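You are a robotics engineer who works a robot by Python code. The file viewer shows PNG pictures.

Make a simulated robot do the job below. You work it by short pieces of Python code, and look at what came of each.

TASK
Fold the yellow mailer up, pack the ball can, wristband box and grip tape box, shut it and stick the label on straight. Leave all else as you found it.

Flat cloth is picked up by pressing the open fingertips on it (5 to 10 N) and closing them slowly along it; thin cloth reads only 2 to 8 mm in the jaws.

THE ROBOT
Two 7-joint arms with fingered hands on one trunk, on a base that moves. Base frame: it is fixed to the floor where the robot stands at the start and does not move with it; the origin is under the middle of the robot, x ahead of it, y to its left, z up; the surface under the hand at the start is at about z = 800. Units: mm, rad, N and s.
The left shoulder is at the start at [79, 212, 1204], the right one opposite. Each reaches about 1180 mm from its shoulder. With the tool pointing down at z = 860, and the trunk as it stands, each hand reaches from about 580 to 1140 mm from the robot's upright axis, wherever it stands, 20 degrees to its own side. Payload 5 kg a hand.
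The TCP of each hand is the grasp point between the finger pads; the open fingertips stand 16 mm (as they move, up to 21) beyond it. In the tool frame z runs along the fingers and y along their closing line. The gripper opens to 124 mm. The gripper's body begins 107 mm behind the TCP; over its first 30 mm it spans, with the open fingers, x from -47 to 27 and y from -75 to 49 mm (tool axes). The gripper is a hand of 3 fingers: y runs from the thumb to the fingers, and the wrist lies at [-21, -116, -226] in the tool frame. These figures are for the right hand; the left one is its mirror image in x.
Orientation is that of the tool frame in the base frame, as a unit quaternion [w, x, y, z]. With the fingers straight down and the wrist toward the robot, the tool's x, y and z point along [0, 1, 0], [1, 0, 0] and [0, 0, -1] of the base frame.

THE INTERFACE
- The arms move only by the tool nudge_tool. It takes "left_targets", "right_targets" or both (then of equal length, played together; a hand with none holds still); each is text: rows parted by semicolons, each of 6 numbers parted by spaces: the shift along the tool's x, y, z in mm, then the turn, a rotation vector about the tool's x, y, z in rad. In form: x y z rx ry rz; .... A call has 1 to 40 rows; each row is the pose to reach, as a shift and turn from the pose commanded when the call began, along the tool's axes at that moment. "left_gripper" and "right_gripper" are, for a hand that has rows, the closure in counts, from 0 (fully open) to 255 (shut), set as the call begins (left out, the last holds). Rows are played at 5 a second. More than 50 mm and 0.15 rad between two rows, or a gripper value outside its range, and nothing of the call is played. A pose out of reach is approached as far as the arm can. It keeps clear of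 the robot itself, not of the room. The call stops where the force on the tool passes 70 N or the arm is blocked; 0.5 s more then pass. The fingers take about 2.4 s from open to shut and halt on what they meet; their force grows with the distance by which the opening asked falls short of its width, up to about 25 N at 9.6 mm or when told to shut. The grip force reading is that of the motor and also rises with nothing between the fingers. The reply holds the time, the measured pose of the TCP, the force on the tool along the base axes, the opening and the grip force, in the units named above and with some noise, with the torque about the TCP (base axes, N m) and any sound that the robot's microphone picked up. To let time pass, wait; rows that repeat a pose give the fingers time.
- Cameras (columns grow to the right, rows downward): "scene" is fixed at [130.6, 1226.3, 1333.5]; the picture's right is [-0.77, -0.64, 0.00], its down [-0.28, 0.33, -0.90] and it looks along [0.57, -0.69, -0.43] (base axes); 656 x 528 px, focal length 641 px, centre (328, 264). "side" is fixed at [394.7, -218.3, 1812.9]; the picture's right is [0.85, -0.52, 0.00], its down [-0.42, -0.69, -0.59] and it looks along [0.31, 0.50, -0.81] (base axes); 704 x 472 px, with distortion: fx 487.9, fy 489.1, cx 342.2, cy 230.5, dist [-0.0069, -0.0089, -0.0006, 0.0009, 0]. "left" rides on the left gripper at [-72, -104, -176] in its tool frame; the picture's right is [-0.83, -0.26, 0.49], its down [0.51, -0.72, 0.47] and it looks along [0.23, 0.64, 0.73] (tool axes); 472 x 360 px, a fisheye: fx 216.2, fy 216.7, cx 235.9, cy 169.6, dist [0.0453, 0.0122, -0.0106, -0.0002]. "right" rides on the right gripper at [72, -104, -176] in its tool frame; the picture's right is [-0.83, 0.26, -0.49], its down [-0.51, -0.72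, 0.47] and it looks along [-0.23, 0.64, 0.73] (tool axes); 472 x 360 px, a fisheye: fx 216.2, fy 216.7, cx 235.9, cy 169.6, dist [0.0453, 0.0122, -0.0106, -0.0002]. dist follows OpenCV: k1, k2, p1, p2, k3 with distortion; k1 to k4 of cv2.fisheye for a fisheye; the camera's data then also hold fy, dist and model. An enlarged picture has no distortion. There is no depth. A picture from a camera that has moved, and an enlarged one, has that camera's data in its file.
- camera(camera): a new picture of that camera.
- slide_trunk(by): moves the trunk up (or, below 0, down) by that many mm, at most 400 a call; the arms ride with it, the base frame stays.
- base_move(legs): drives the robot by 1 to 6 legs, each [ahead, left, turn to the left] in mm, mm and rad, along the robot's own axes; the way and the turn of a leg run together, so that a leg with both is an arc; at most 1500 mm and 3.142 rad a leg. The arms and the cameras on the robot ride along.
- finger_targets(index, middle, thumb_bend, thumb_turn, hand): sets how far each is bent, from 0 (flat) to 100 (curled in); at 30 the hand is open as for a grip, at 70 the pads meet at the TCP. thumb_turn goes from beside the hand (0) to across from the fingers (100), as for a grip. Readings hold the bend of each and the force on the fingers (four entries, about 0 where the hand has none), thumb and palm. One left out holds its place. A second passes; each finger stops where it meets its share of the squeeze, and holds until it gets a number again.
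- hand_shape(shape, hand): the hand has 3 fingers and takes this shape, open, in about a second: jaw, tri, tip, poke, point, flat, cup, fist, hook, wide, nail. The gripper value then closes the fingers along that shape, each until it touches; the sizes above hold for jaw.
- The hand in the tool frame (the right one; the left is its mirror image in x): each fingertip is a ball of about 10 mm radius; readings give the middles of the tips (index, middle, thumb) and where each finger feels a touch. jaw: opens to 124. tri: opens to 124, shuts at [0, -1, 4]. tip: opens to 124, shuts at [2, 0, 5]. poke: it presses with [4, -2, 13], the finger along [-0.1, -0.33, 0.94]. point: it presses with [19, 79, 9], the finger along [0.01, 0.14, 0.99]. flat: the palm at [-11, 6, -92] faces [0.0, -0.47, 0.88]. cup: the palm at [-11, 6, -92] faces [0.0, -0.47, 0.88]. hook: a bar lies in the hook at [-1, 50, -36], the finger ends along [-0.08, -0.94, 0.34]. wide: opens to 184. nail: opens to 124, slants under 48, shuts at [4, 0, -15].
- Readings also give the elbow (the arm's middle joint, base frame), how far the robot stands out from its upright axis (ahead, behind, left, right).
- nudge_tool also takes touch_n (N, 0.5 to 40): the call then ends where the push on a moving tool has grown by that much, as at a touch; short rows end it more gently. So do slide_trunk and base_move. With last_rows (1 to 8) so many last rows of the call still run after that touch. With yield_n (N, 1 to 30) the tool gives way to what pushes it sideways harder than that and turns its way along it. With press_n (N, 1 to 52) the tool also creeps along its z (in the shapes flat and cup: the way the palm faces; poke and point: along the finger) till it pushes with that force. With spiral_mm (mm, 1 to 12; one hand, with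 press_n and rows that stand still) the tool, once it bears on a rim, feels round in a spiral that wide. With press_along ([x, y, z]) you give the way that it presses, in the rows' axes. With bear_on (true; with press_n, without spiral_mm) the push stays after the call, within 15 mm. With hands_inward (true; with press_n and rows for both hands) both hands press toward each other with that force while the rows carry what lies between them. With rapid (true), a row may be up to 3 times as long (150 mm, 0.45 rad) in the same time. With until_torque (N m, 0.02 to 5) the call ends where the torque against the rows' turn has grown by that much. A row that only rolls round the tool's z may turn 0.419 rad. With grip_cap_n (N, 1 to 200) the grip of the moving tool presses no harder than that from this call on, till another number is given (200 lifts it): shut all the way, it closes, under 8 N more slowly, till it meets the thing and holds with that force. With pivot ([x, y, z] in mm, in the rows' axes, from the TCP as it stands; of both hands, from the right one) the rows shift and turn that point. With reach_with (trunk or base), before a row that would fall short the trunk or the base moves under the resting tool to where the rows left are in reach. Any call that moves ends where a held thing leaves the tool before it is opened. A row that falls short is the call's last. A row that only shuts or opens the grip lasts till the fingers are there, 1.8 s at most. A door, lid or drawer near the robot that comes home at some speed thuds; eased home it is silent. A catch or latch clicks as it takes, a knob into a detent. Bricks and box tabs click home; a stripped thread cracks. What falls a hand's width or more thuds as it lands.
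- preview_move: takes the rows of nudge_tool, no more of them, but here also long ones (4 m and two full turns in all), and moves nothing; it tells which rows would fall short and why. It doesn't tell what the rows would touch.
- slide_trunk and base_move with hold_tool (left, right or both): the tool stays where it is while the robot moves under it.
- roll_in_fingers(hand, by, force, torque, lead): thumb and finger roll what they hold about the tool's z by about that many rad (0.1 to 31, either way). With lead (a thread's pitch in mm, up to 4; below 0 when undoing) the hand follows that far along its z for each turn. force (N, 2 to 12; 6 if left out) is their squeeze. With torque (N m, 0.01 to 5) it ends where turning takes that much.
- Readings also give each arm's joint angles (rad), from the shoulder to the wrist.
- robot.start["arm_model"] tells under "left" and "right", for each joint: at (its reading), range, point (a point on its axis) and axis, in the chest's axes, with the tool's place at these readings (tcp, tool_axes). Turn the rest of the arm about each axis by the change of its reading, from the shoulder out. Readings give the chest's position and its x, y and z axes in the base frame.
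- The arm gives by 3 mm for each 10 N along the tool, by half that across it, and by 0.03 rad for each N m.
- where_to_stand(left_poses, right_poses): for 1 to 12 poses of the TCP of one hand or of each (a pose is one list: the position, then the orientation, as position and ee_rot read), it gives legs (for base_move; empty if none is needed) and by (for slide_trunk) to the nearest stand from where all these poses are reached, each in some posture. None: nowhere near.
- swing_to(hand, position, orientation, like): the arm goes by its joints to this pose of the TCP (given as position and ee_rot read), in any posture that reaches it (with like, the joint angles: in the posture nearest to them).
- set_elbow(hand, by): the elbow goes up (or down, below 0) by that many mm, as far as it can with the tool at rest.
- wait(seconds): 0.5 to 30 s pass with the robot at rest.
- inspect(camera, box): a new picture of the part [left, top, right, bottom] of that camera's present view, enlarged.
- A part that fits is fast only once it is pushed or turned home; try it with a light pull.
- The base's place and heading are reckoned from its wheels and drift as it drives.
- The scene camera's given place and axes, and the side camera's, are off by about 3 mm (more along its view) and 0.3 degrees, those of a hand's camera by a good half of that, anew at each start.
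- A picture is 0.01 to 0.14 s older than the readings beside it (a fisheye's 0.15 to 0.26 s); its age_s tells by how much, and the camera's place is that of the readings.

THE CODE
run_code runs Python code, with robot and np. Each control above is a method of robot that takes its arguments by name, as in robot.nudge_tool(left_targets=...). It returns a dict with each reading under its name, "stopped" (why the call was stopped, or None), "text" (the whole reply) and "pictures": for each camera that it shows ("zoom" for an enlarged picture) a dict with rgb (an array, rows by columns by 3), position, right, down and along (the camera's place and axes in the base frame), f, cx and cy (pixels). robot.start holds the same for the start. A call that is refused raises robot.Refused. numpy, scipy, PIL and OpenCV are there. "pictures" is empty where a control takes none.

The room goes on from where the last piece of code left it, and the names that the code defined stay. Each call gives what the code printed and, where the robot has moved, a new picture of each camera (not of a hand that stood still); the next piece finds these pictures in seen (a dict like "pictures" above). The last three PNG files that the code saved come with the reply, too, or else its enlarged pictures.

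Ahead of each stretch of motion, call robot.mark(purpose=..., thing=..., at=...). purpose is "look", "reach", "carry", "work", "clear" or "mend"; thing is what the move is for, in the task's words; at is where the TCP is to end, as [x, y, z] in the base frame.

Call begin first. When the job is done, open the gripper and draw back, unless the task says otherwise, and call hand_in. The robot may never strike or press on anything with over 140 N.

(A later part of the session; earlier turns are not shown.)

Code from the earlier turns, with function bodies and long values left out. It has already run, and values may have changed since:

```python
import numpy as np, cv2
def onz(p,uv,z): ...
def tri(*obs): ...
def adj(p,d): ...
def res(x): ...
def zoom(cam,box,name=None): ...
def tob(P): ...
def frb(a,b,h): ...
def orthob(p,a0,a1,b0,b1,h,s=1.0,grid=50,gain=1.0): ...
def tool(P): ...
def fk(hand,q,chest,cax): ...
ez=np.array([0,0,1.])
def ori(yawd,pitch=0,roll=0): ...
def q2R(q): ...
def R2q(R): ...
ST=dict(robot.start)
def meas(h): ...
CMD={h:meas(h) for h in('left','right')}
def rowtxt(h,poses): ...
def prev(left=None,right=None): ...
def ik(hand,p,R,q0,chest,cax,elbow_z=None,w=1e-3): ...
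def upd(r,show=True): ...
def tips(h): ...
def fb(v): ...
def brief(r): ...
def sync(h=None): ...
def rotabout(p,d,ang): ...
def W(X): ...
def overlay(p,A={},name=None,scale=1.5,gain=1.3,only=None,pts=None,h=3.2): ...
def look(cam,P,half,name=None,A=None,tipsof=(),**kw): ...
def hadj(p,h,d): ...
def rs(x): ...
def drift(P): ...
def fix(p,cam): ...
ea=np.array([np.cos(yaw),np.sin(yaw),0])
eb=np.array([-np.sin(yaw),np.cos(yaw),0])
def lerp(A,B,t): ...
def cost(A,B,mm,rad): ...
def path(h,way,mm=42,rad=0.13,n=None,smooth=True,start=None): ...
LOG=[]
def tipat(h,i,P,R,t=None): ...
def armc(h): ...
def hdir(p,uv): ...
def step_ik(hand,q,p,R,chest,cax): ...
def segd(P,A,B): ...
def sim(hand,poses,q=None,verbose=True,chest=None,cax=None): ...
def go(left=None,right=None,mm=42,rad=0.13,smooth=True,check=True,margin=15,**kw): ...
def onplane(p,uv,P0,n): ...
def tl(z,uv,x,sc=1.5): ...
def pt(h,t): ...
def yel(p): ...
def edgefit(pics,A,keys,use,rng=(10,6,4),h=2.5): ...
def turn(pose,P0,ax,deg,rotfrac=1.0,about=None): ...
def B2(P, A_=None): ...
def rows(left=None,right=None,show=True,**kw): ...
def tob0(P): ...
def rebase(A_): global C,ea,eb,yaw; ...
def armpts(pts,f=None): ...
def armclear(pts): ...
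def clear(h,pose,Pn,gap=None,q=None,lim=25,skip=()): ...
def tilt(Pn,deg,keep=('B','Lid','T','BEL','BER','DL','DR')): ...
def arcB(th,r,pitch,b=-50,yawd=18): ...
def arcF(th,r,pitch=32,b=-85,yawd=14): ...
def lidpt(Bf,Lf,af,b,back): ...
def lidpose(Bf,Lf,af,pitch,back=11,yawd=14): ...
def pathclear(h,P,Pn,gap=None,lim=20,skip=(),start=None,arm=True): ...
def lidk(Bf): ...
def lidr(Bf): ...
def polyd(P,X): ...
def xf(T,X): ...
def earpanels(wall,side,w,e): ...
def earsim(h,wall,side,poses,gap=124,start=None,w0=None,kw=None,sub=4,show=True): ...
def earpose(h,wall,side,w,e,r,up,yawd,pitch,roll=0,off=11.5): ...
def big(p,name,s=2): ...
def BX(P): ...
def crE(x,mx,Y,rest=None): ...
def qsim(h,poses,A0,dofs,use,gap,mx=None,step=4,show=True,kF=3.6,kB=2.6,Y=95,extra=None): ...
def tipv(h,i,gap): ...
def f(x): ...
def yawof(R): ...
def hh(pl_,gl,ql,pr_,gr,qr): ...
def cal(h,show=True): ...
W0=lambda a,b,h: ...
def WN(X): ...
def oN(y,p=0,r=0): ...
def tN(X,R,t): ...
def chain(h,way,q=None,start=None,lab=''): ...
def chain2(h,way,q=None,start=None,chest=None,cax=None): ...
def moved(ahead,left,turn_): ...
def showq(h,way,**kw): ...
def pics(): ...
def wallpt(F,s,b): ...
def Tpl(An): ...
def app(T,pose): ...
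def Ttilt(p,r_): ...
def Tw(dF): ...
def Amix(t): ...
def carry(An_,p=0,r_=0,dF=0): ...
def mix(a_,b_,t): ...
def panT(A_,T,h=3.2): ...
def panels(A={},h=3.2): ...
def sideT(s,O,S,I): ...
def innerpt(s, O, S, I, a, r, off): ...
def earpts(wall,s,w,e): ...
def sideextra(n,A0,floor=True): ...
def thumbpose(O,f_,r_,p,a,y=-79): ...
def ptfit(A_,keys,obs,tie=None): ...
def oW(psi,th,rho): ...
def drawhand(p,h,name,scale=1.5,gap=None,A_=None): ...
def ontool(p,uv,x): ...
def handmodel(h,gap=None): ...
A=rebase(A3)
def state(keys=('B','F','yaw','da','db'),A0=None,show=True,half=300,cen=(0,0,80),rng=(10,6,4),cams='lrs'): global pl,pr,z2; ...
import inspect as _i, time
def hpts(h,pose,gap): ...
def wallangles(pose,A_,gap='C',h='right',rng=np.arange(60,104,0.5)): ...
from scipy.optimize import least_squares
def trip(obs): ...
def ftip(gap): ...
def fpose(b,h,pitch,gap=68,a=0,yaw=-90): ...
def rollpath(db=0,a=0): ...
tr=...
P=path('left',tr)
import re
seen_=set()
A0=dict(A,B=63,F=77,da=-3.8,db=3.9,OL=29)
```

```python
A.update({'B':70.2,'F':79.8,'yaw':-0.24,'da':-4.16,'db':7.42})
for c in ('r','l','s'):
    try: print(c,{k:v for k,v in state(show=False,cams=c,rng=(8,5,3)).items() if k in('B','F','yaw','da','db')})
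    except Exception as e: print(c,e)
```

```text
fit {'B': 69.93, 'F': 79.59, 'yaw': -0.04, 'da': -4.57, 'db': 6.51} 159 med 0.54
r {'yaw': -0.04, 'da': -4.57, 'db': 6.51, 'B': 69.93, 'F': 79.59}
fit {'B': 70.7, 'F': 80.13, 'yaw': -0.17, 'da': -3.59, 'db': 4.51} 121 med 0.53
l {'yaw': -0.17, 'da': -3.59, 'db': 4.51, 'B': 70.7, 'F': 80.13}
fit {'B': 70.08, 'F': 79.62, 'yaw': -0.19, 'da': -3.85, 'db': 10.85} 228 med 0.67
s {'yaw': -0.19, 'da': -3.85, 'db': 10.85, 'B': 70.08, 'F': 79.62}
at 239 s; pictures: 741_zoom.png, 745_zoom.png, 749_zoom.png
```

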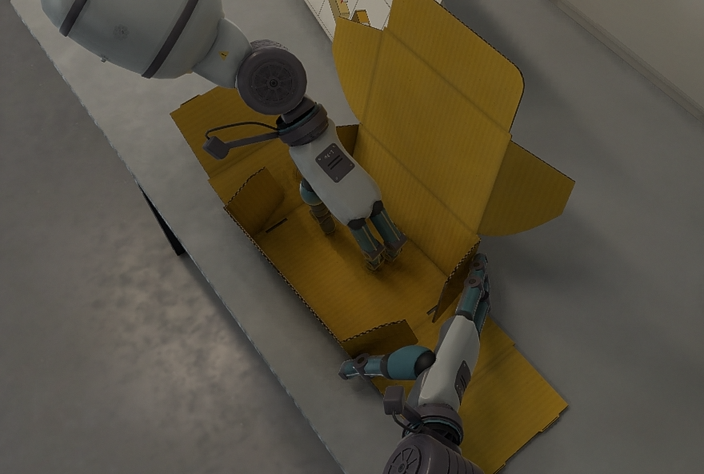

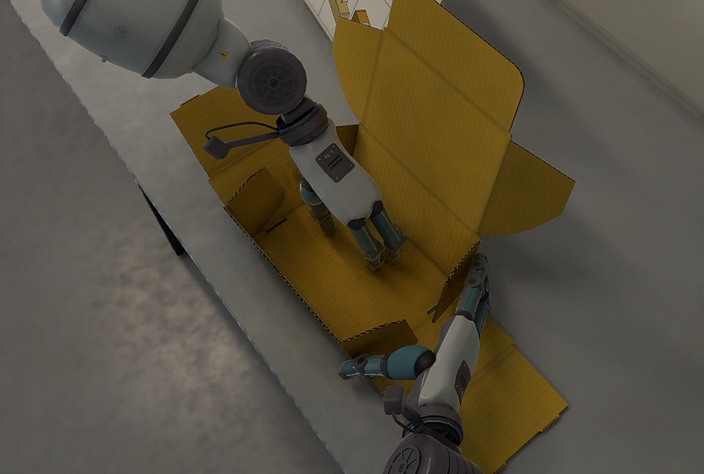

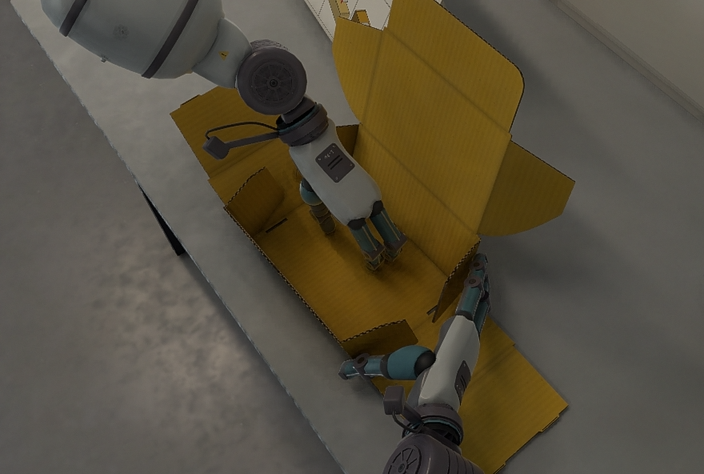

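```python
A.update({'B':70.2,'F':79.8,'yaw':-0.1,'da':-4.3,'db':5.8})
print(tob(meas('right')[0]))
rb=rebase(A); print(rb, A); print(tob(meas('right')[0]))
```

```text
[ -17.80563007 -105.43626317   57.1       ]
{'yaw': 0.0, 'da': 0.0, 'db': 0.0, 'B': 70.2, 'Lid': -0.5, 'F': 79.8, 'DR': -43, 'BER': 71, 'T': 0, 'DL': 0, 'FER': 73, 'BEL': 72, 'FEL': 73, 'OL': 29, 'SL': 6, 'IL': 6, 'tilt': 0} {'yaw': -0.1, 'da': -4.3, 'db': 5.8, 'B': 70.2, 'Lid': -0.5, 'F': 79.8, 'DR': -43, 'BER': 71, 'T': 0, 'DL': 0, 'FER': 73, 'BEL': 72, 'FEL': 73, 'OL': 29, 'SL': 6, 'IL': 6, 'tilt': 0}
[ -13.31146569 -111.25966551   57.1       ]
at 239 s; pictures: none, as the robot has not moved
```

```python
A=rb
def holdpose(ta,th,ib,ih,rho,gap):
    # thumb centre at (ta,*,th), index centre at (*,ib,ih)
    tt=tipv('right',2,gap); ti=tipv('right',0,gap)
    best=None
    def res_(x):
        R=oW(x[0],x[1],rho); d=R@(ti-tt)
        return [d@ez-(ih-th), x[0]-PSI]
    s=least_squares(res_,[PSI,-10]); R=oW(s.x[0],s.x[1],rho); d=R@(ti-tt)
    tb=ib-d@eb
    return tipat('right',2,(ta,tb,th),R,tt),s.x
for PSI in (-5,-12):
  for rho in (35,50):
    for gap,ta,th in ((184,-98.5,107),(170,-87,108.5),(160,-87,108.5)):
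        P,x=holdpose(ta,th,-123,70,rho,gap)
        A2=dict(A,B=87,F=87 if gap<184 else 80)
        print(PSI,rho,gap,x.round(1),tob(P[0]).round(0),[tob(P[0]+P[1]@tipv('right',i,gap)).round(0).tolist() for i in range(3)],wallangles(P,A,gap)['B'],clear('right',P,panels(A2,1.6),gap,lim=14))
    showq('right',[P])
```

```text
-5 35 184 [ -5.  -11.9] [  -1. -111.   72.] [[102.0, -123.0, 70.0], [97.0, -143.0, 56.0], [-99.0, -113.0, 107.0]] {'index': np.float64(100.5), 'middle': None} {'F:thumb': -2, 'B:middle': 10, 'B:index': -10, 'Lid:index': 1, 'FER:thumb': 5, 'BER:middle': 11, 'BER:index': -9, 'DR:index': 1}
-5 35 170 [ -5.  -13.2] [   3. -115.   77.] [[99.0, -123.0, 70.0], [94.0, -143.0, 56.0], [-87.0, -114.0, 108.0]] {'index': np.float64(97.5), 'middle': None} {'F:thumb': -2, 'B:middle': 8, 'B:index': -10, 'Lid:index': 2, 'FER:thumb': 4, 'BER:middle': 10, 'BER:index': -9, 'DR:index': 1}
-5 35 160 [ -5. -14.] [  -1. -118.   81.] [[89.0, -123.0, 70.0], [84.0, -143.0, 56.0], [-87.0, -115.0, 108.0]] {'index': np.float64(101.0), 'middle': np.float64(66.5)} {'F:thumb': -2, 'B:middle': 6, 'B:index': -11, 'Lid:index': 5, 'FER:thumb': 4, 'BER:middle': 6, 'BER:index': -11, 'DR:index': 6}
   [  -1. -118.   81.] [ 0.47  0.29 -0.39  2.    0.47 -1.38  0.99] e0 elb [-425. -481.  101.] {'can': 170, 'tab': 72, 'wall': 122, 'board': 470}
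-5 50 184 [ -5.  -12.4] [  -1. -106.   74.] [[102.0, -123.0, 70.0], [96.0, -139.0, 51.0], [-98.0, -111.0, 107.0]] {'index': np.float64(97.0), 'middle': np.float64(65.5)} {'F:thumb': -2, 'B:middle': 6, 'B:index': -8, 'Lid:index': 7, 'FER:thumb': 4, 'BER:middle': 7, 'BER:index': -6, 'DR:index': 6}
-5 50 170 [ -5.  -13.8] [   4. -111.   78.] [[99.0, -123.0, 70.0], [93.0, -139.0, 51.0], [-87.0, -113.0, 108.0]] {'index': np.float64(95.0), 'middle': np.float64(69.5)} {'F:thumb': -2, 'B:middle': 4, 'B:index': -7, 'Lid:index': 8, 'FER:thumb': 5, 'BER:middle': 5, 'BER:index': -6, 'DR:index': 6}
-5 50 160 [ -5.  -14.5] [  -1. -115.   81.] [[89.0, -123.0, 70.0], [83.0, -139.0, 51.0], [-87.0, -113.0, 108.0]] {'index': np.float64(99.5), 'middle': np.float64(81.0)} {'F:thumb': -2, 'B:middle': 2, 'B:index': -11, 'Lid:index': 9, 'FER:thumb': 4, 'BER:middle': 2, 'BER:index': -10, 'DR:index': 10}
   [  -1. -115.   81.] [ 0.36  0.27 -0.29  1.98  0.61 -1.17  0.98] e0 elb [-472. -479.   88.] {'can': 170, 'tab': 74, 'wall': 125, 'board': 490}
-12 35 184 [-12.  -11.9] [ -2. -99.  72.] [[99.0, -123.0, 70.0], [92.0, -142.0, 56.0], [-99.0, -88.0, 107.0]] {'index': np.float64(103.5), 'middle': np.float64(60.0)} {'F:thumb': -2, 'B:middle': 7, 'B:index': -13, 'Lid:index': 1, 'BER:middle': 8, 'BER:index': -13, 'DR:index': 2}
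-12 35 170 [-12.  -13.2] [   3. -103.   77.] [[97.0, -123.0, 70.0], [89.0, -142.0, 56.0], [-87.0, -92.0, 108.0]] {'index': np.float64(101.0), 'middle': np.float64(63.0)} {'F:thumb': -2, 'B:middle': 6, 'B:index': -12, 'Lid:index': 1, 'BER:middle': 7, 'BER:index': -11, 'DR:index': 2}
-12 35 160 [-12. -14.] [  -2. -107.   81.] [[87.0, -123.0, 70.0], [79.0, -142.0, 56.0], [-87.0, -94.0, 108.0]] {'index': np.float64(103.5), 'middle': np.float64(74.0)} {'F:thumb': -2, 'B:middle': 6, 'B:index': -11, 'Lid:index': 6, 'BER:middle': 4, 'BER:index': -13, 'DR:index': 7}
   [  -2. -107.   81.] [ 0.43  0.22 -0.38  2.02  0.32 -1.41  1.07] e0 elb [-443. -446.   88.] {'can': 176, 'tab': 74, 'wall': 129, 'board': 465}
-12 50 184 [-12.  -12.4] [ -1. -94.  74.] [[99.0, -123.0, 70.0], [92.0, -138.0, 51.0], [-98.0, -87.0, 107.0]] {'index': np.float64(103.0), 'middle': np.float64(73.0)} {'F:thumb': -2, 'B:middle': 3, 'B:index': -10, 'Lid:index': 6, 'BER:middle': 4, 'BER:index': -9, 'DR:index': 7}
-12 50 170 [-12.  -13.8] [   3. -100.   78.] [[96.0, -123.0, 70.0], [89.0, -138.0, 51.0], [-87.0, -90.0, 108.0]] {'index': np.float64(99.5), 'middle': np.float64(77.0)} {'F:thumb': -2, 'B:middle': 1, 'B:index': -10, 'Lid:index': 7, 'BER:middle': 3, 'BER:index': -8, 'DR:index': 7}
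-12 50 160 [-12.  -14.5] [  -2. -104.   81.] [[86.0, -123.0, 70.0], [78.0, -138.0, 51.0], [-87.0, -92.0, 108.0]] {'index': np.float64(102.5), 'middle': np.float64(89.0)} {'F:thumb': -2, 'B:middle': 2, 'B:index': -11, 'Lid:index': 10, 'BER:middle': -1, 'BER:index': -12, 'DR:index': 11}
   [  -2. -104.   81.] [ 0.31  0.18 -0.27  2.02  0.44 -1.18  1.06] e0 elb [-496. -438.   76.] {'can': 176, 'tab': 71, 'wall': 133, 'board': 485}
at 239 s; pictures: none, as the robot has not moved
```

```python
def eartop(B,L,fold=72):
    # point on top edge of the back right ear, L from its hinge, and the edge's normal
    Br=np.radians(B); f=np.radians(fold)
    u=np.array([np.cos(Br),0,np.sin(Br)]); n=np.array([-np.sin(Br),0,np.cos(Br)])
    return np.array([81.7,-124,1.6])+95.3*u+L*(np.sin(f)*n+np.cos(f)*np.array([0,-1,0])),u
def mlink(gap): 
    t=tipv('right',1,gap); return t+np.array([1,-2.5,-11.5])   # point on the distal link
def earhold(B,psi,th,rho,gap,L=24,up=0):
    E,u=eartop(B,L); R=oW(psi,th,rho)
    return tipat('right',1,E+u*11.3+np.array([0,0,up]),R,mlink(gap))
for rho in (65,72,80):
  for psi,th,gap in ((2,13,150),(2,13,144)):
    P=earhold(87,psi,th,rho,gap)
    A2=dict(A,B=87,F=87)
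    print(rho,psi,gap,tob(P[0]).round(0),[tob(P[0]+P[1]@tipv('right',i,gap)).round(0).tolist() for i in range(3)],wallangles(P,A,gap)['F'],clear('right',P,panels(A2,1.6),gap,lim=14))
  showq('right',[P])
```

```text
65 2 150 [ -18. -114.   98.] [[62.0, -111.0, 126.0], [68.0, -121.0, 104.0], [-101.0, -120.0, 80.0]] {'thumb': np.float64(89.5)} {'F:thumb': -3, 'B:middle': 6, 'Lid:middle': 8, 'FER:thumb': -2, 'BER:middle': -1, 'DR:middle': 8}
65 2 144 [ -15. -116.   99.] [[62.0, -111.0, 126.0], [68.0, -121.0, 104.0], [-95.0, -120.0, 81.0]] {'thumb': np.float64(92.5)} {'F:thumb': -7, 'B:middle': 6, 'Lid:middle': 7, 'FER:thumb': -6, 'BER:middle': -1, 'DR:middle': 7}
   [ -15. -116.   99.] [ 0.21  0.34 -0.27  1.93  1.13 -0.57  0.31] e0 elb [-538. -515.   90.] {'can': 166, 'tab': 61, 'wall': 92, 'board': 511}
72 2 150 [ -19. -115.  100.] [[62.0, -113.0, 129.0], [68.0, -121.0, 105.0], [-102.0, -122.0, 82.0]] {'thumb': np.float64(88.0)} {'F:thumb': -2, 'B:middle': 7, 'Lid:middle': 8, 'FER:thumb': -1, 'BER:middle': 0, 'DR:middle': 8}
72 2 144 [ -16. -117.  101.] [[62.0, -113.0, 129.0], [68.0, -121.0, 105.0], [-96.0, -121.0, 83.0]] {'thumb': np.float64(91.5)} {'F:thumb': -6, 'B:middle': 6, 'Lid:middle': 8, 'FER:thumb': -5, 'BER:middle': 0, 'DR:middle': 8}
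   [ -16. -117.  101.] [ 0.2   0.33 -0.26  1.87  1.4  -0.55  0.12] e0 elb [-540. -513.   89.] {'can': 156, 'tab': 56, 'wall': 94, 'board': 511}
80 2 150 [ -19. -117.  103.] [[62.0, -116.0, 131.0], [67.0, -120.0, 107.0], [-102.0, -123.0, 84.0]] {'thumb': np.float64(87.0)} {'F:thumb': 0, 'B:middle': 7, 'Lid:middle': 8, 'FER:thumb': 1, 'BER:middle': 1, 'DR:middle': 8}
80 2 144 [ -16. -119.  104.] [[62.0, -116.0, 131.0], [67.0, -120.0, 107.0], [-96.0, -123.0, 85.0]] {'thumb': np.float64(90.5)} {'F:thumb': -5, 'B:middle': 7, 'Lid:middle': 8, 'FER:thumb': -4, 'BER:middle': 1, 'DR:middle': 8}
   [ -16. -119.  104.] [ 0.19  0.27 -0.2   1.8   1.66 -0.62 -0.09] e0 elb [-547. -484.   81.] {'can': 148, 'tab': 32, 'wall': 107, 'board': 510}
at 239 s; pictures: none, as the robot has not moved
```

```python
sync('right')
hov=earhold(66,1,-4,70,168,up=16)
print(tob(hov[0]).round(0),[tob(hov[0]+hov[1]@tipv('right',i,168)).round(0).tolist() for i in range(3)])
way=[(W((-12,-138,64)),oW(0,-7,70)),(W((-2,-152,105)),oW(0,-6,70)),(W((12,-136,128)),oW(1,-5,70)),hov]
P=path('right',way,mm=30)
for p_ in P: print(tob(p_[0]).round(0),end=' ')
print()
for B_ in (70,62):
    print(pathclear('right',P,panels(dict(A,B=B_),1.6),168,lim=16))
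    print(pathclear('right',P[:2],panels(dict(A,B=B_),1.6),'C',lim=16))
showq('right',way+[earhold(66,1,-4,70,168),earhold(87,1,-2,70,168),earhold(87,1,13,70,168)])
print(hh(meas('left'),68,np.array(ST['left_joint angles']),earhold(87,1,-2,70,168),168,np.array(ST['right_joint angles'])))
```

```text
[  13. -106.  137.] [[108.0, -112.0, 143.0], [106.0, -121.0, 119.0], [-80.0, -119.0, 147.0]]
[ -11. -135.   66.] [  -6. -146.   88.] [   2. -147.  112.] [  11. -130.  129.] [  13. -106.  137.] 
{'F:thumb': (1, 1), 'B:middle': (9, 1), 'B:index': (9, 1), 'FER:thumb': (2, 1), 'BER:middle': (-2, 1), 'BER:index': (-11, 1), 'Lid:middle': (6, 5), 'Lid:index': (13, 5), 'DR:middle': (6, 5), 'DR:index': (13, 5)}
{'F:thumb': (1, 1), 'B:middle': (10, 1), 'B:index': (9, 1), 'FER:thumb': (2, 1), 'BER:middle': (11, 1), 'BER:index': (9, 1)}
{'F:thumb': (1, 1), 'B:middle': (13, 1), 'FER:thumb': (2, 1), 'BER:middle': (-3, 1), 'BER:index': (-12, 1)}
{'F:thumb': (1, 1), 'B:middle': (7, 1), 'B:index': (12, 1), 'FER:thumb': (2, 1), 'BER:middle': (8, 1), 'BER:index': (6, 1)}
   [ -12. -138.   64.] [ 0.22  0.32 -0.21  1.87  1.1  -0.76  0.61] e0 elb [-534. -507.   88.] {'can': 138, 'tab': 58, 'wall': 100, 'board': 530}
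   [  -2. -152.  105.] [ 0.24  0.34 -0.19  1.93  1.09 -0.81  0.67] e0 elb [-521. -518.   92.] {'can': 121, 'tab': 69, 'wall': 90, 'board': 537}
   [  12. -136.  128.] [ 0.3   0.33 -0.2   1.93  1.07 -0.84  0.7 ] e0 elb [-498. -509.   92.] {'can': 128, 'tab': 91, 'wall': 100, 'board': 526}
   [  13. -106.  137.] [ 0.31  0.29 -0.23  1.93  1.   -0.83  0.73] e0 elb [-491. -489.   87.] {'can': 154, 'tab': 94, 'wall': 121, 'board': 503}
   [  13. -106.  121.] [ 0.3   0.29 -0.24  1.91  1.02 -0.81  0.69] e0 elb [-495. -489.   86.] {'can': 155, 'tab': 84, 'wall': 120, 'board': 500}
   [ -27. -106.  119.] [ 0.22  0.3  -0.24  1.99  1.   -0.77  0.67] e0 elb [-535. -496.   84.] {'can': 172, 'tab': 93, 'wall': 111, 'board': 522}
   [ -27. -106.   95.] [ 0.19  0.35 -0.31  1.91  1.28 -0.49  0.22] e0 elb [-546. -519.   91.] {'can': 174, 'tab': 63, 'wall': 87, 'board': 518}
(72, 'middle', 'middle')
at 239 s; pictures: none, as the robot has not moved
```

```python
way=[(W((-12,-143,62)),oW(0,-7,70)),(W((-3,-155,105)),oW(0,-6,70)),(W((10,-138,132)),oW(1,-5,70)),earhold(66,1,-4,70,168,L=26,up=16)]
P=path('right',way,mm=34)
c=pathclear('right',P[2:],panels(dict(A,B=64),1.6),168,lim=16,start=P[1]); print(c)
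if min([v[0] for v in c.values()]+[99])>3:
    robot.mark(purpose='mend',thing='yellow mailer (new hold on back ear and front wall)',at=[float(x) for x in P[-1][0]])
    r=rows(right=P,right_gripper=22)
    time.sleep(0.3)
    r=state(A0=dict(A,B=66),rng=(16,8,4),keys=('B','F','yaw','da','db'),cams='rl')
```

```text
{'BER:middle': (4, 2), 'BER:index': (10, 1)}
t 240.4 stopped: None ["right joints allow a turn about the tool's z of: [2.443, -3.491]", 'stops so far: 1']
  l tcp [18.  23.5 19.3] F [-1.3  1.7 21.5] gap 68.9 ff [3.9, 8.1, 0.0, 0.0, 8.9, 0.0] elb [-236.  376.  517.] 
     tips [[18.6, -21.6, 14.9], [41.4, -16.1, 14.1], [9.8, 67.3, 15.9]]
  r tcp [  10.1 -103.8  137.8] F [0.2 0.5 0.2] gap 168.3 ff [0.1, 0.0, 0.0, 0.1, 0.0, 0.0] elb [-492. -491.   85.] 
     tips [[104.2, -110.0, 142.7], [103.0, -116.9, 119.2], [-85.1, -116.8, 149.6]]
fit {'B': 69.99, 'F': 79.41, 'yaw': -0.3, 'da': 2.68, 'db': 0.48} 290 med 1.02
at 240 s; pictures: scene, right, side, a1.png, a3.png, a2.png
```

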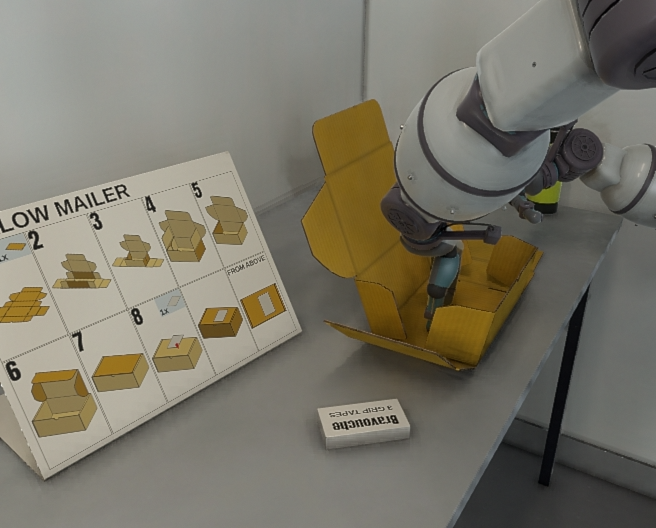

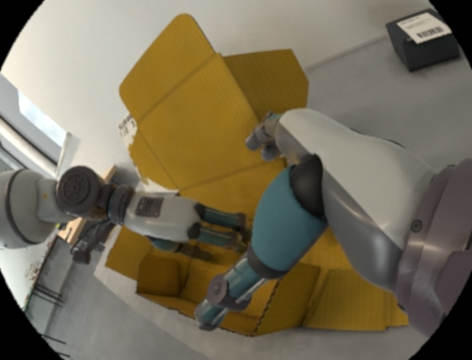

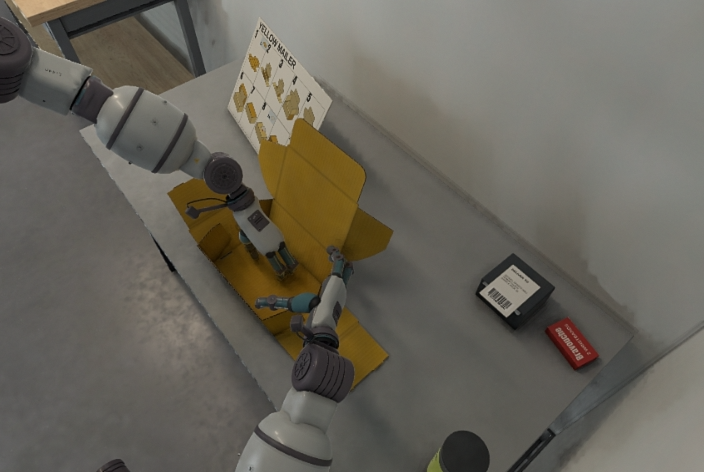

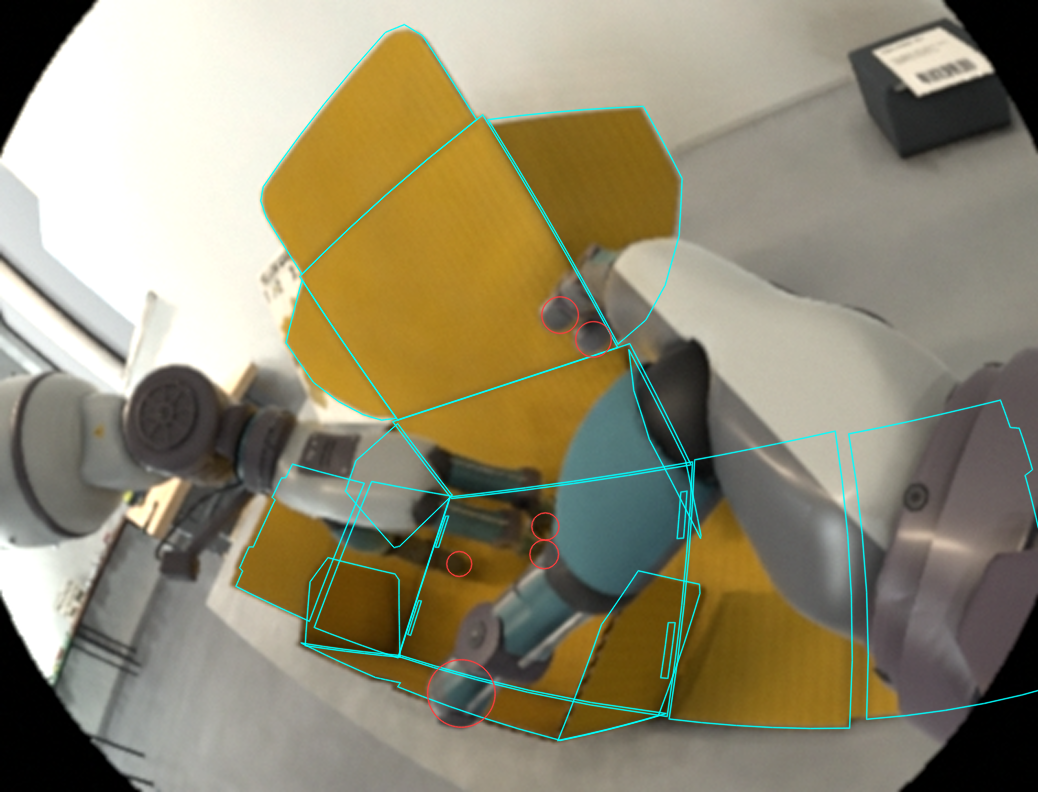

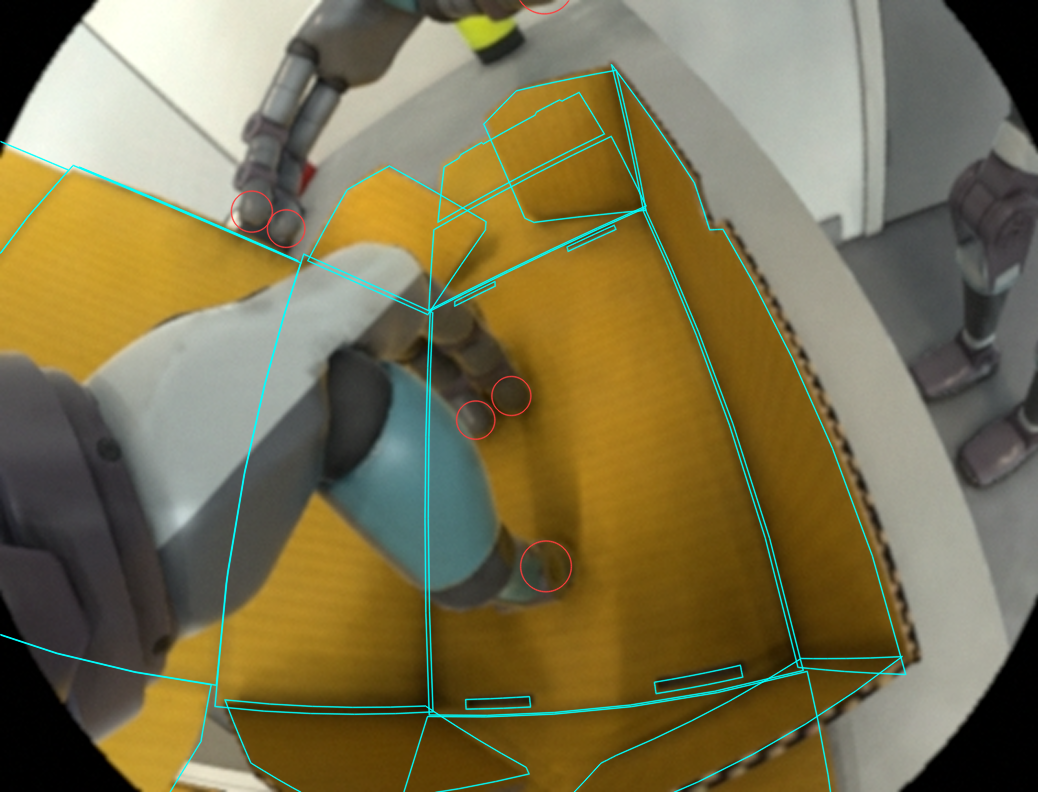

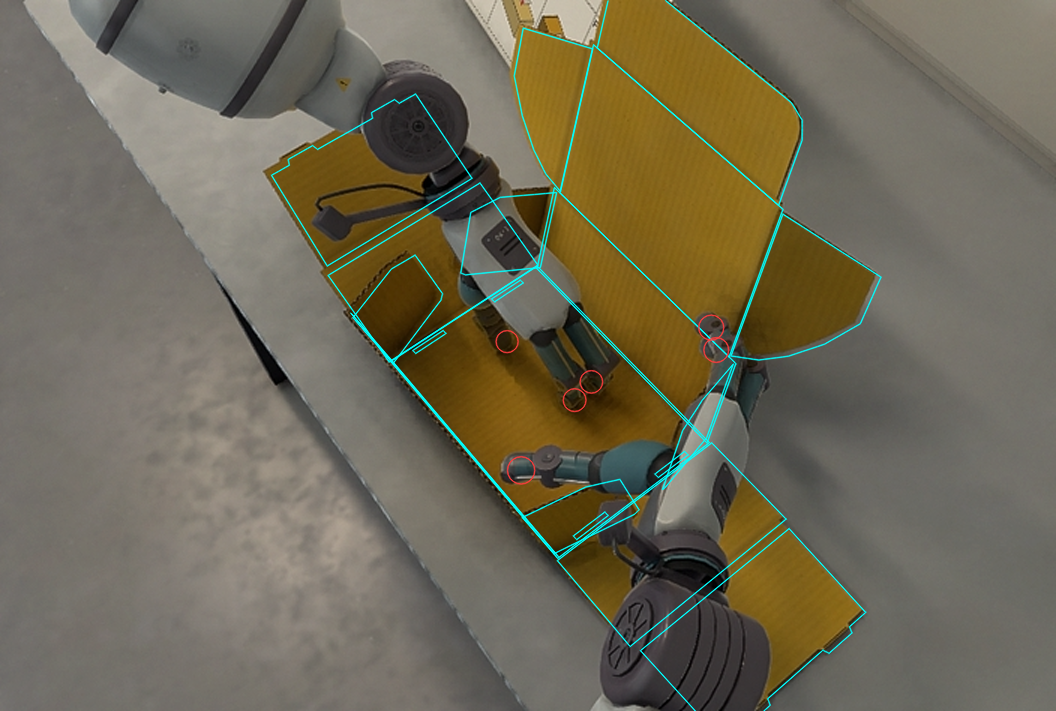

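```python
off=2.0*ea
def sh(P,v): return (P[0]+v,P[1])
p1=sh(earhold(70,1,-4,70,168,L=27,up=6),off); p2=sh(earhold(70,1,-4,70,168,L=27,up=0),off); p3=sh(earhold(70,1,-4,70,168,L=27,up=-6),off)
print(tob(CMD['right'][0]),tob(p1[0]),tob(p3[0]))
robot.mark(purpose='reach',thing='yellow mailer (back right ear)',at=[float(x) for x in p2[0]])
r=rows(right=[p1,p2,p3],touch_n=2.0)
print(ST['right_touch'])
time.sleep(0.3)
r=state(A0=dict(A,B=71,da=2),keys=('B','F','yaw','da','db'),cams='rl')
look('left',(95,-128,105),70,'b3.png',A=r,tipsof=('right',))
```

```text
[  10.14315668 -103.83802895  137.8       ] [   4.73947039 -107.31908914  129.19727574] [   4.73947039 -107.31908914  117.19727574]
t 242.2 stopped: stopped in row 3 (right hand): the force on the tool changed by as much as was asked; the commanded pose now lies on the row's line, as far along as the tool got ["right joints allow a turn about the tool's z of: [2.443, -3.316]", 'stops so far: 1', "stopped in row 3 (right hand): the force on the tool changed by as much as was asked; the commanded pose now lies on the row's line, as far along as the tool got"]
  l tcp [18.1 23.3 19.4] F [-1.   2.  21.4] gap 68.6 ff [9.4, 3.1, 0.1, 0.0, 8.7, 0.0] elb [-239.  380.  518.] 
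     tips [[18.4, -21.5, 13.9], [41.5, -16.2, 14.4], [9.7, 67.0, 15.8]]
  r tcp [   5.4 -109.8  118.3] F [ 0.7 -1.   1.7] gap 169.2 ff [0.1, 1.5, 0.0, 0.0, 0.0, 0.0] elb [-499. -497.   84.] 
     tips [[99.5, -115.6, 124.4], [99.2, -122.6, 102.2], [-90.5, -123.5, 128.5]]
[None, [-23.4, 94.6, -16.2], None]
fit {'B': 68.4, 'F': 80.07, 'yaw': -0.24, 'da': 0.52, 'db': -0.97} 290 med 0.81
at 242 s; pictures: scene, right, side, a3.png, a2.png, b3.png
```

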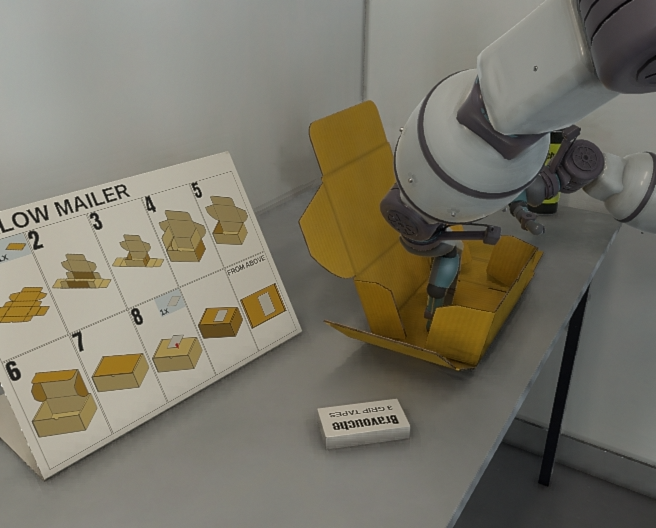

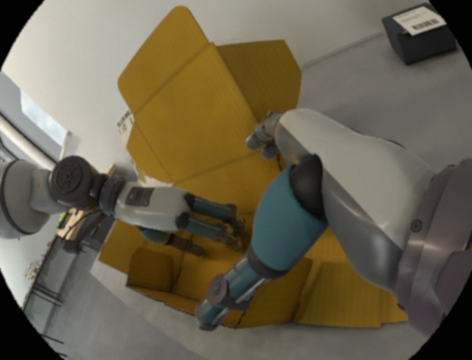

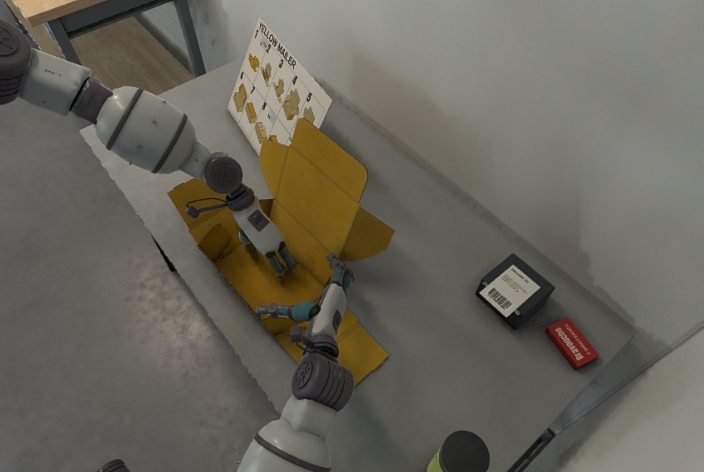

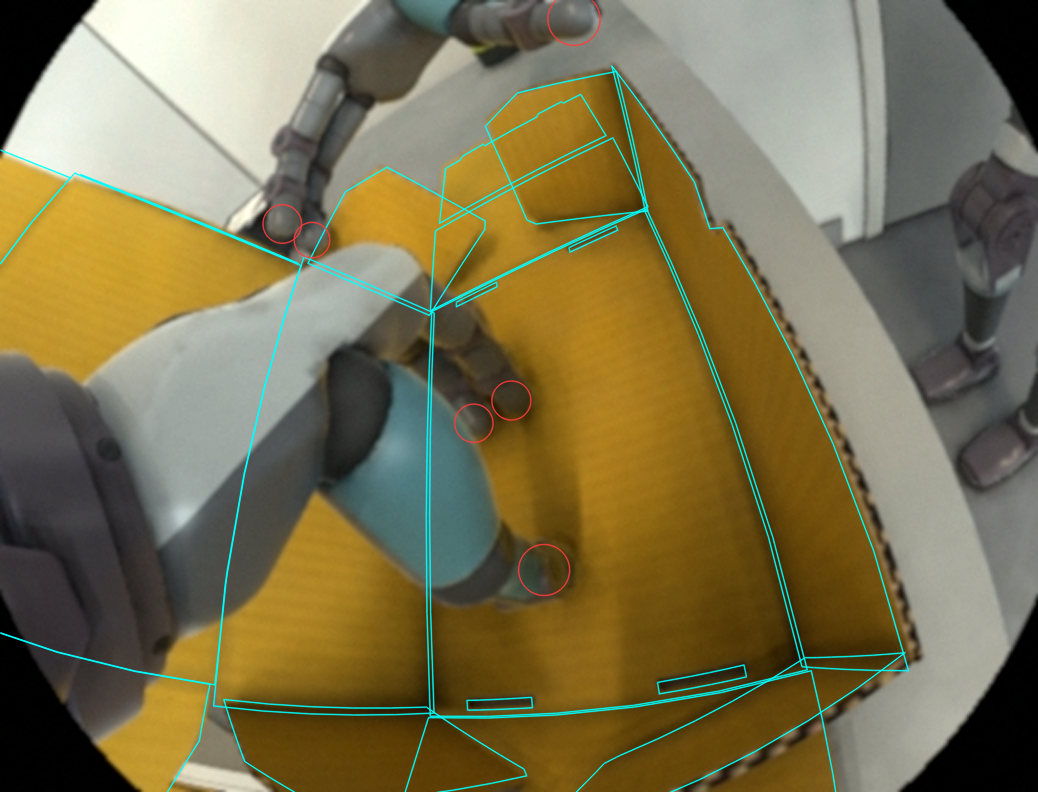

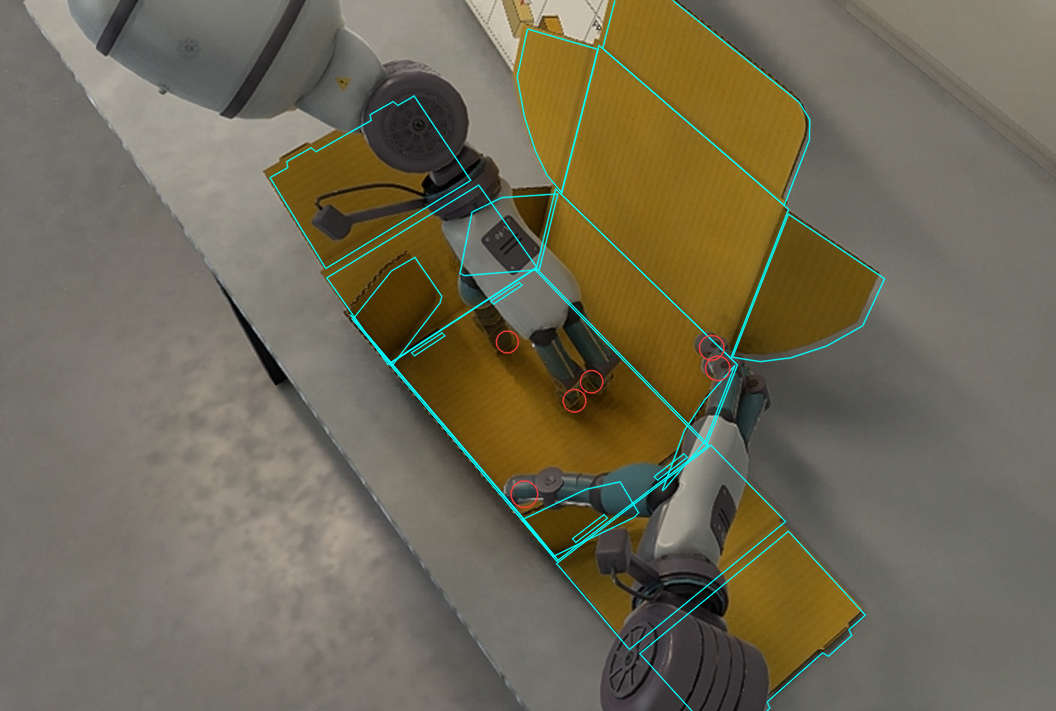

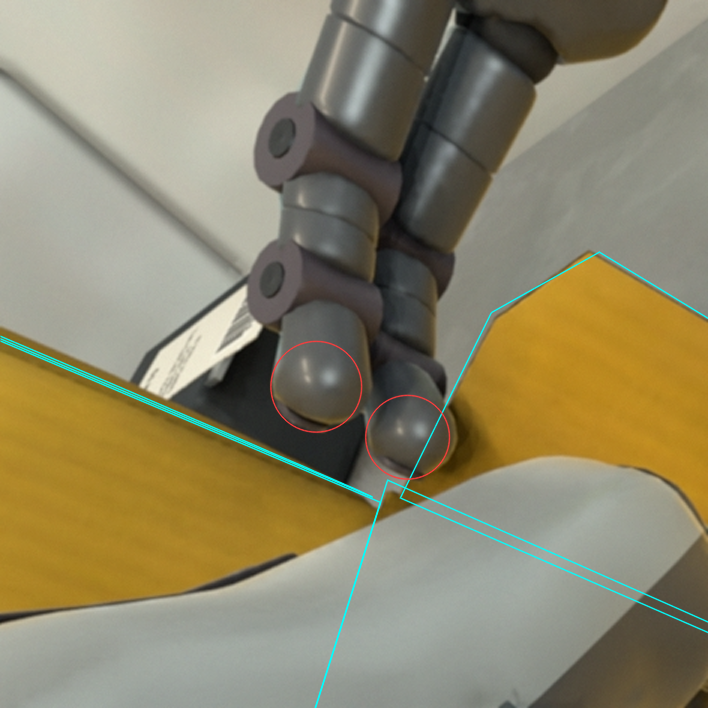

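```python
cal('right')
P0=CMD['right']
tl_=np.array([-16,93,-16.5])   # link centre over the contact, tool frame
c0=tob(P0[0]+P0[1]@tl_); print(c0)
seq=[(-4,0.6,-4),(-9,1.2,-4),(-14,1.5,-4),(-19,1.6,-3),(-24,1.5,-1),(-28,1.2,2),(-31,0.9,6),(-32,0.8,9.5),(-32.5,0.7,12),(-32.5,0.7,12)]
PP=[tipat('right',1,c0+np.array([da,0,dh]),oW(1,th,70),tl_) for da,dh,th in seq]
for p_ in PP: print(tob(p_[0]+p_[1]@np.array(ST['right_fingertips'][2])).round(0),end=' ')
print(pathclear('right',PP,panels(dict(A,B=88,F=80),1.6),168,lim=10,skip=('B','Lid','BER','DR')))
```

```text
cmd-meas right [-0.6  0.1  1.3]
[  97.56121763 -128.30876242  104.27867833]
[ -95. -122.  131.] [-100. -122.  132.] [-105. -122.  132.] [-110. -122.  129.] [-116. -122.  122.] [-121. -122.  112.] [-124. -122.   99.] [-124. -122.   87.] [-123. -122.   79.] [-123. -122.   79.] {'F:thumb': (0, 8), 'FER:thumb': (1, 9)}
at 242 s; pictures: scene, side
```

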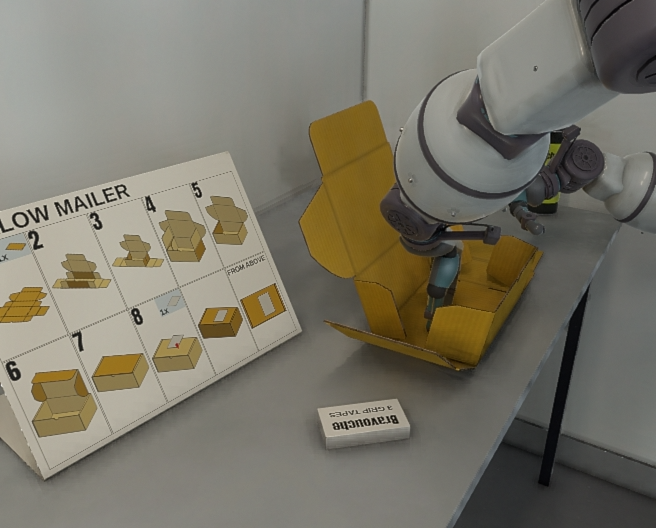

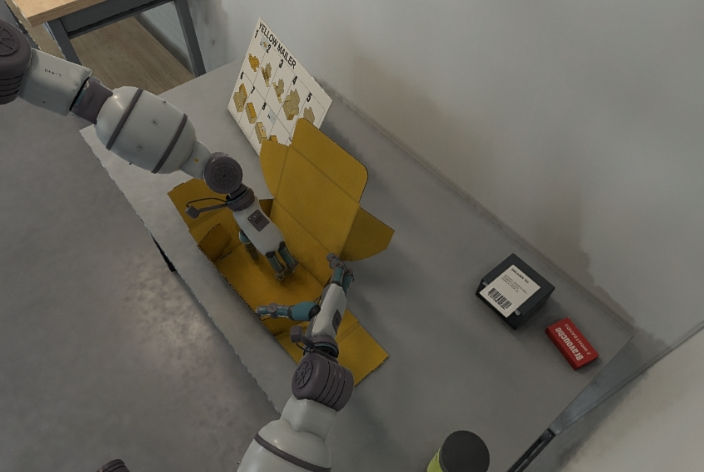

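```python
def downv(h): return [float(x) for x in CMD[h][1].T@np.array([0,0,-1.0])]
robot.mark(purpose='work',thing='yellow mailer (back wall upright by its ear)',at=[float(x) for x in PP[-1][0]])
r=rows(right=[P0]+PP,press_n=4,press_along=downv('right'))
print(ST['right_touch'])
time.sleep(0.3)
r=state(A0=dict(A,B=86,da=0.5,F=80),keys=('B','F','yaw','da','db'),cams='rl',rng=(16,8,4))
look('left',(70,-128,105),70,'b3.png',A=r,tipsof=('right',))
```

```text
t 245.2 stopped: None ["right joints allow a turn about the tool's z of: [2.618, 0.0]", 'stops so far: 1']
  l tcp [16.7 24.2 18.3] F [-1.8  2.1 21.3] gap 67.9 ff [3.7, 8.2, 0.1, 0.0, 8.9, 0.0] elb [-239.  380.  518.] 
     tips [[16.8, -19.9, 14.8], [40.6, -16.3, 13.6], [8.6, 67.9, 14.7]]
  r tcp [ -27.5 -107.6   94.7] F [ 0.2 -0.2  0.2] gap 169.4 ff [0.0, 0.6, 0.0, 0.0, 0.1, 0.0] elb [-544. -521.   95.] 
     tips [[61.3, -114.6, 126.2], [67.0, -121.6, 104.6], [-122.7, -120.2, 78.3]]
[None, [-24.6, 97.1, -30.8], None]
fit {'B': 89.25, 'F': 79.92, 'yaw': -0.01, 'da': 0.63, 'db': -0.69} 169 med 0.88
at 245 s; pictures: scene, right, side, a3.png, a2.png, b3.png
```

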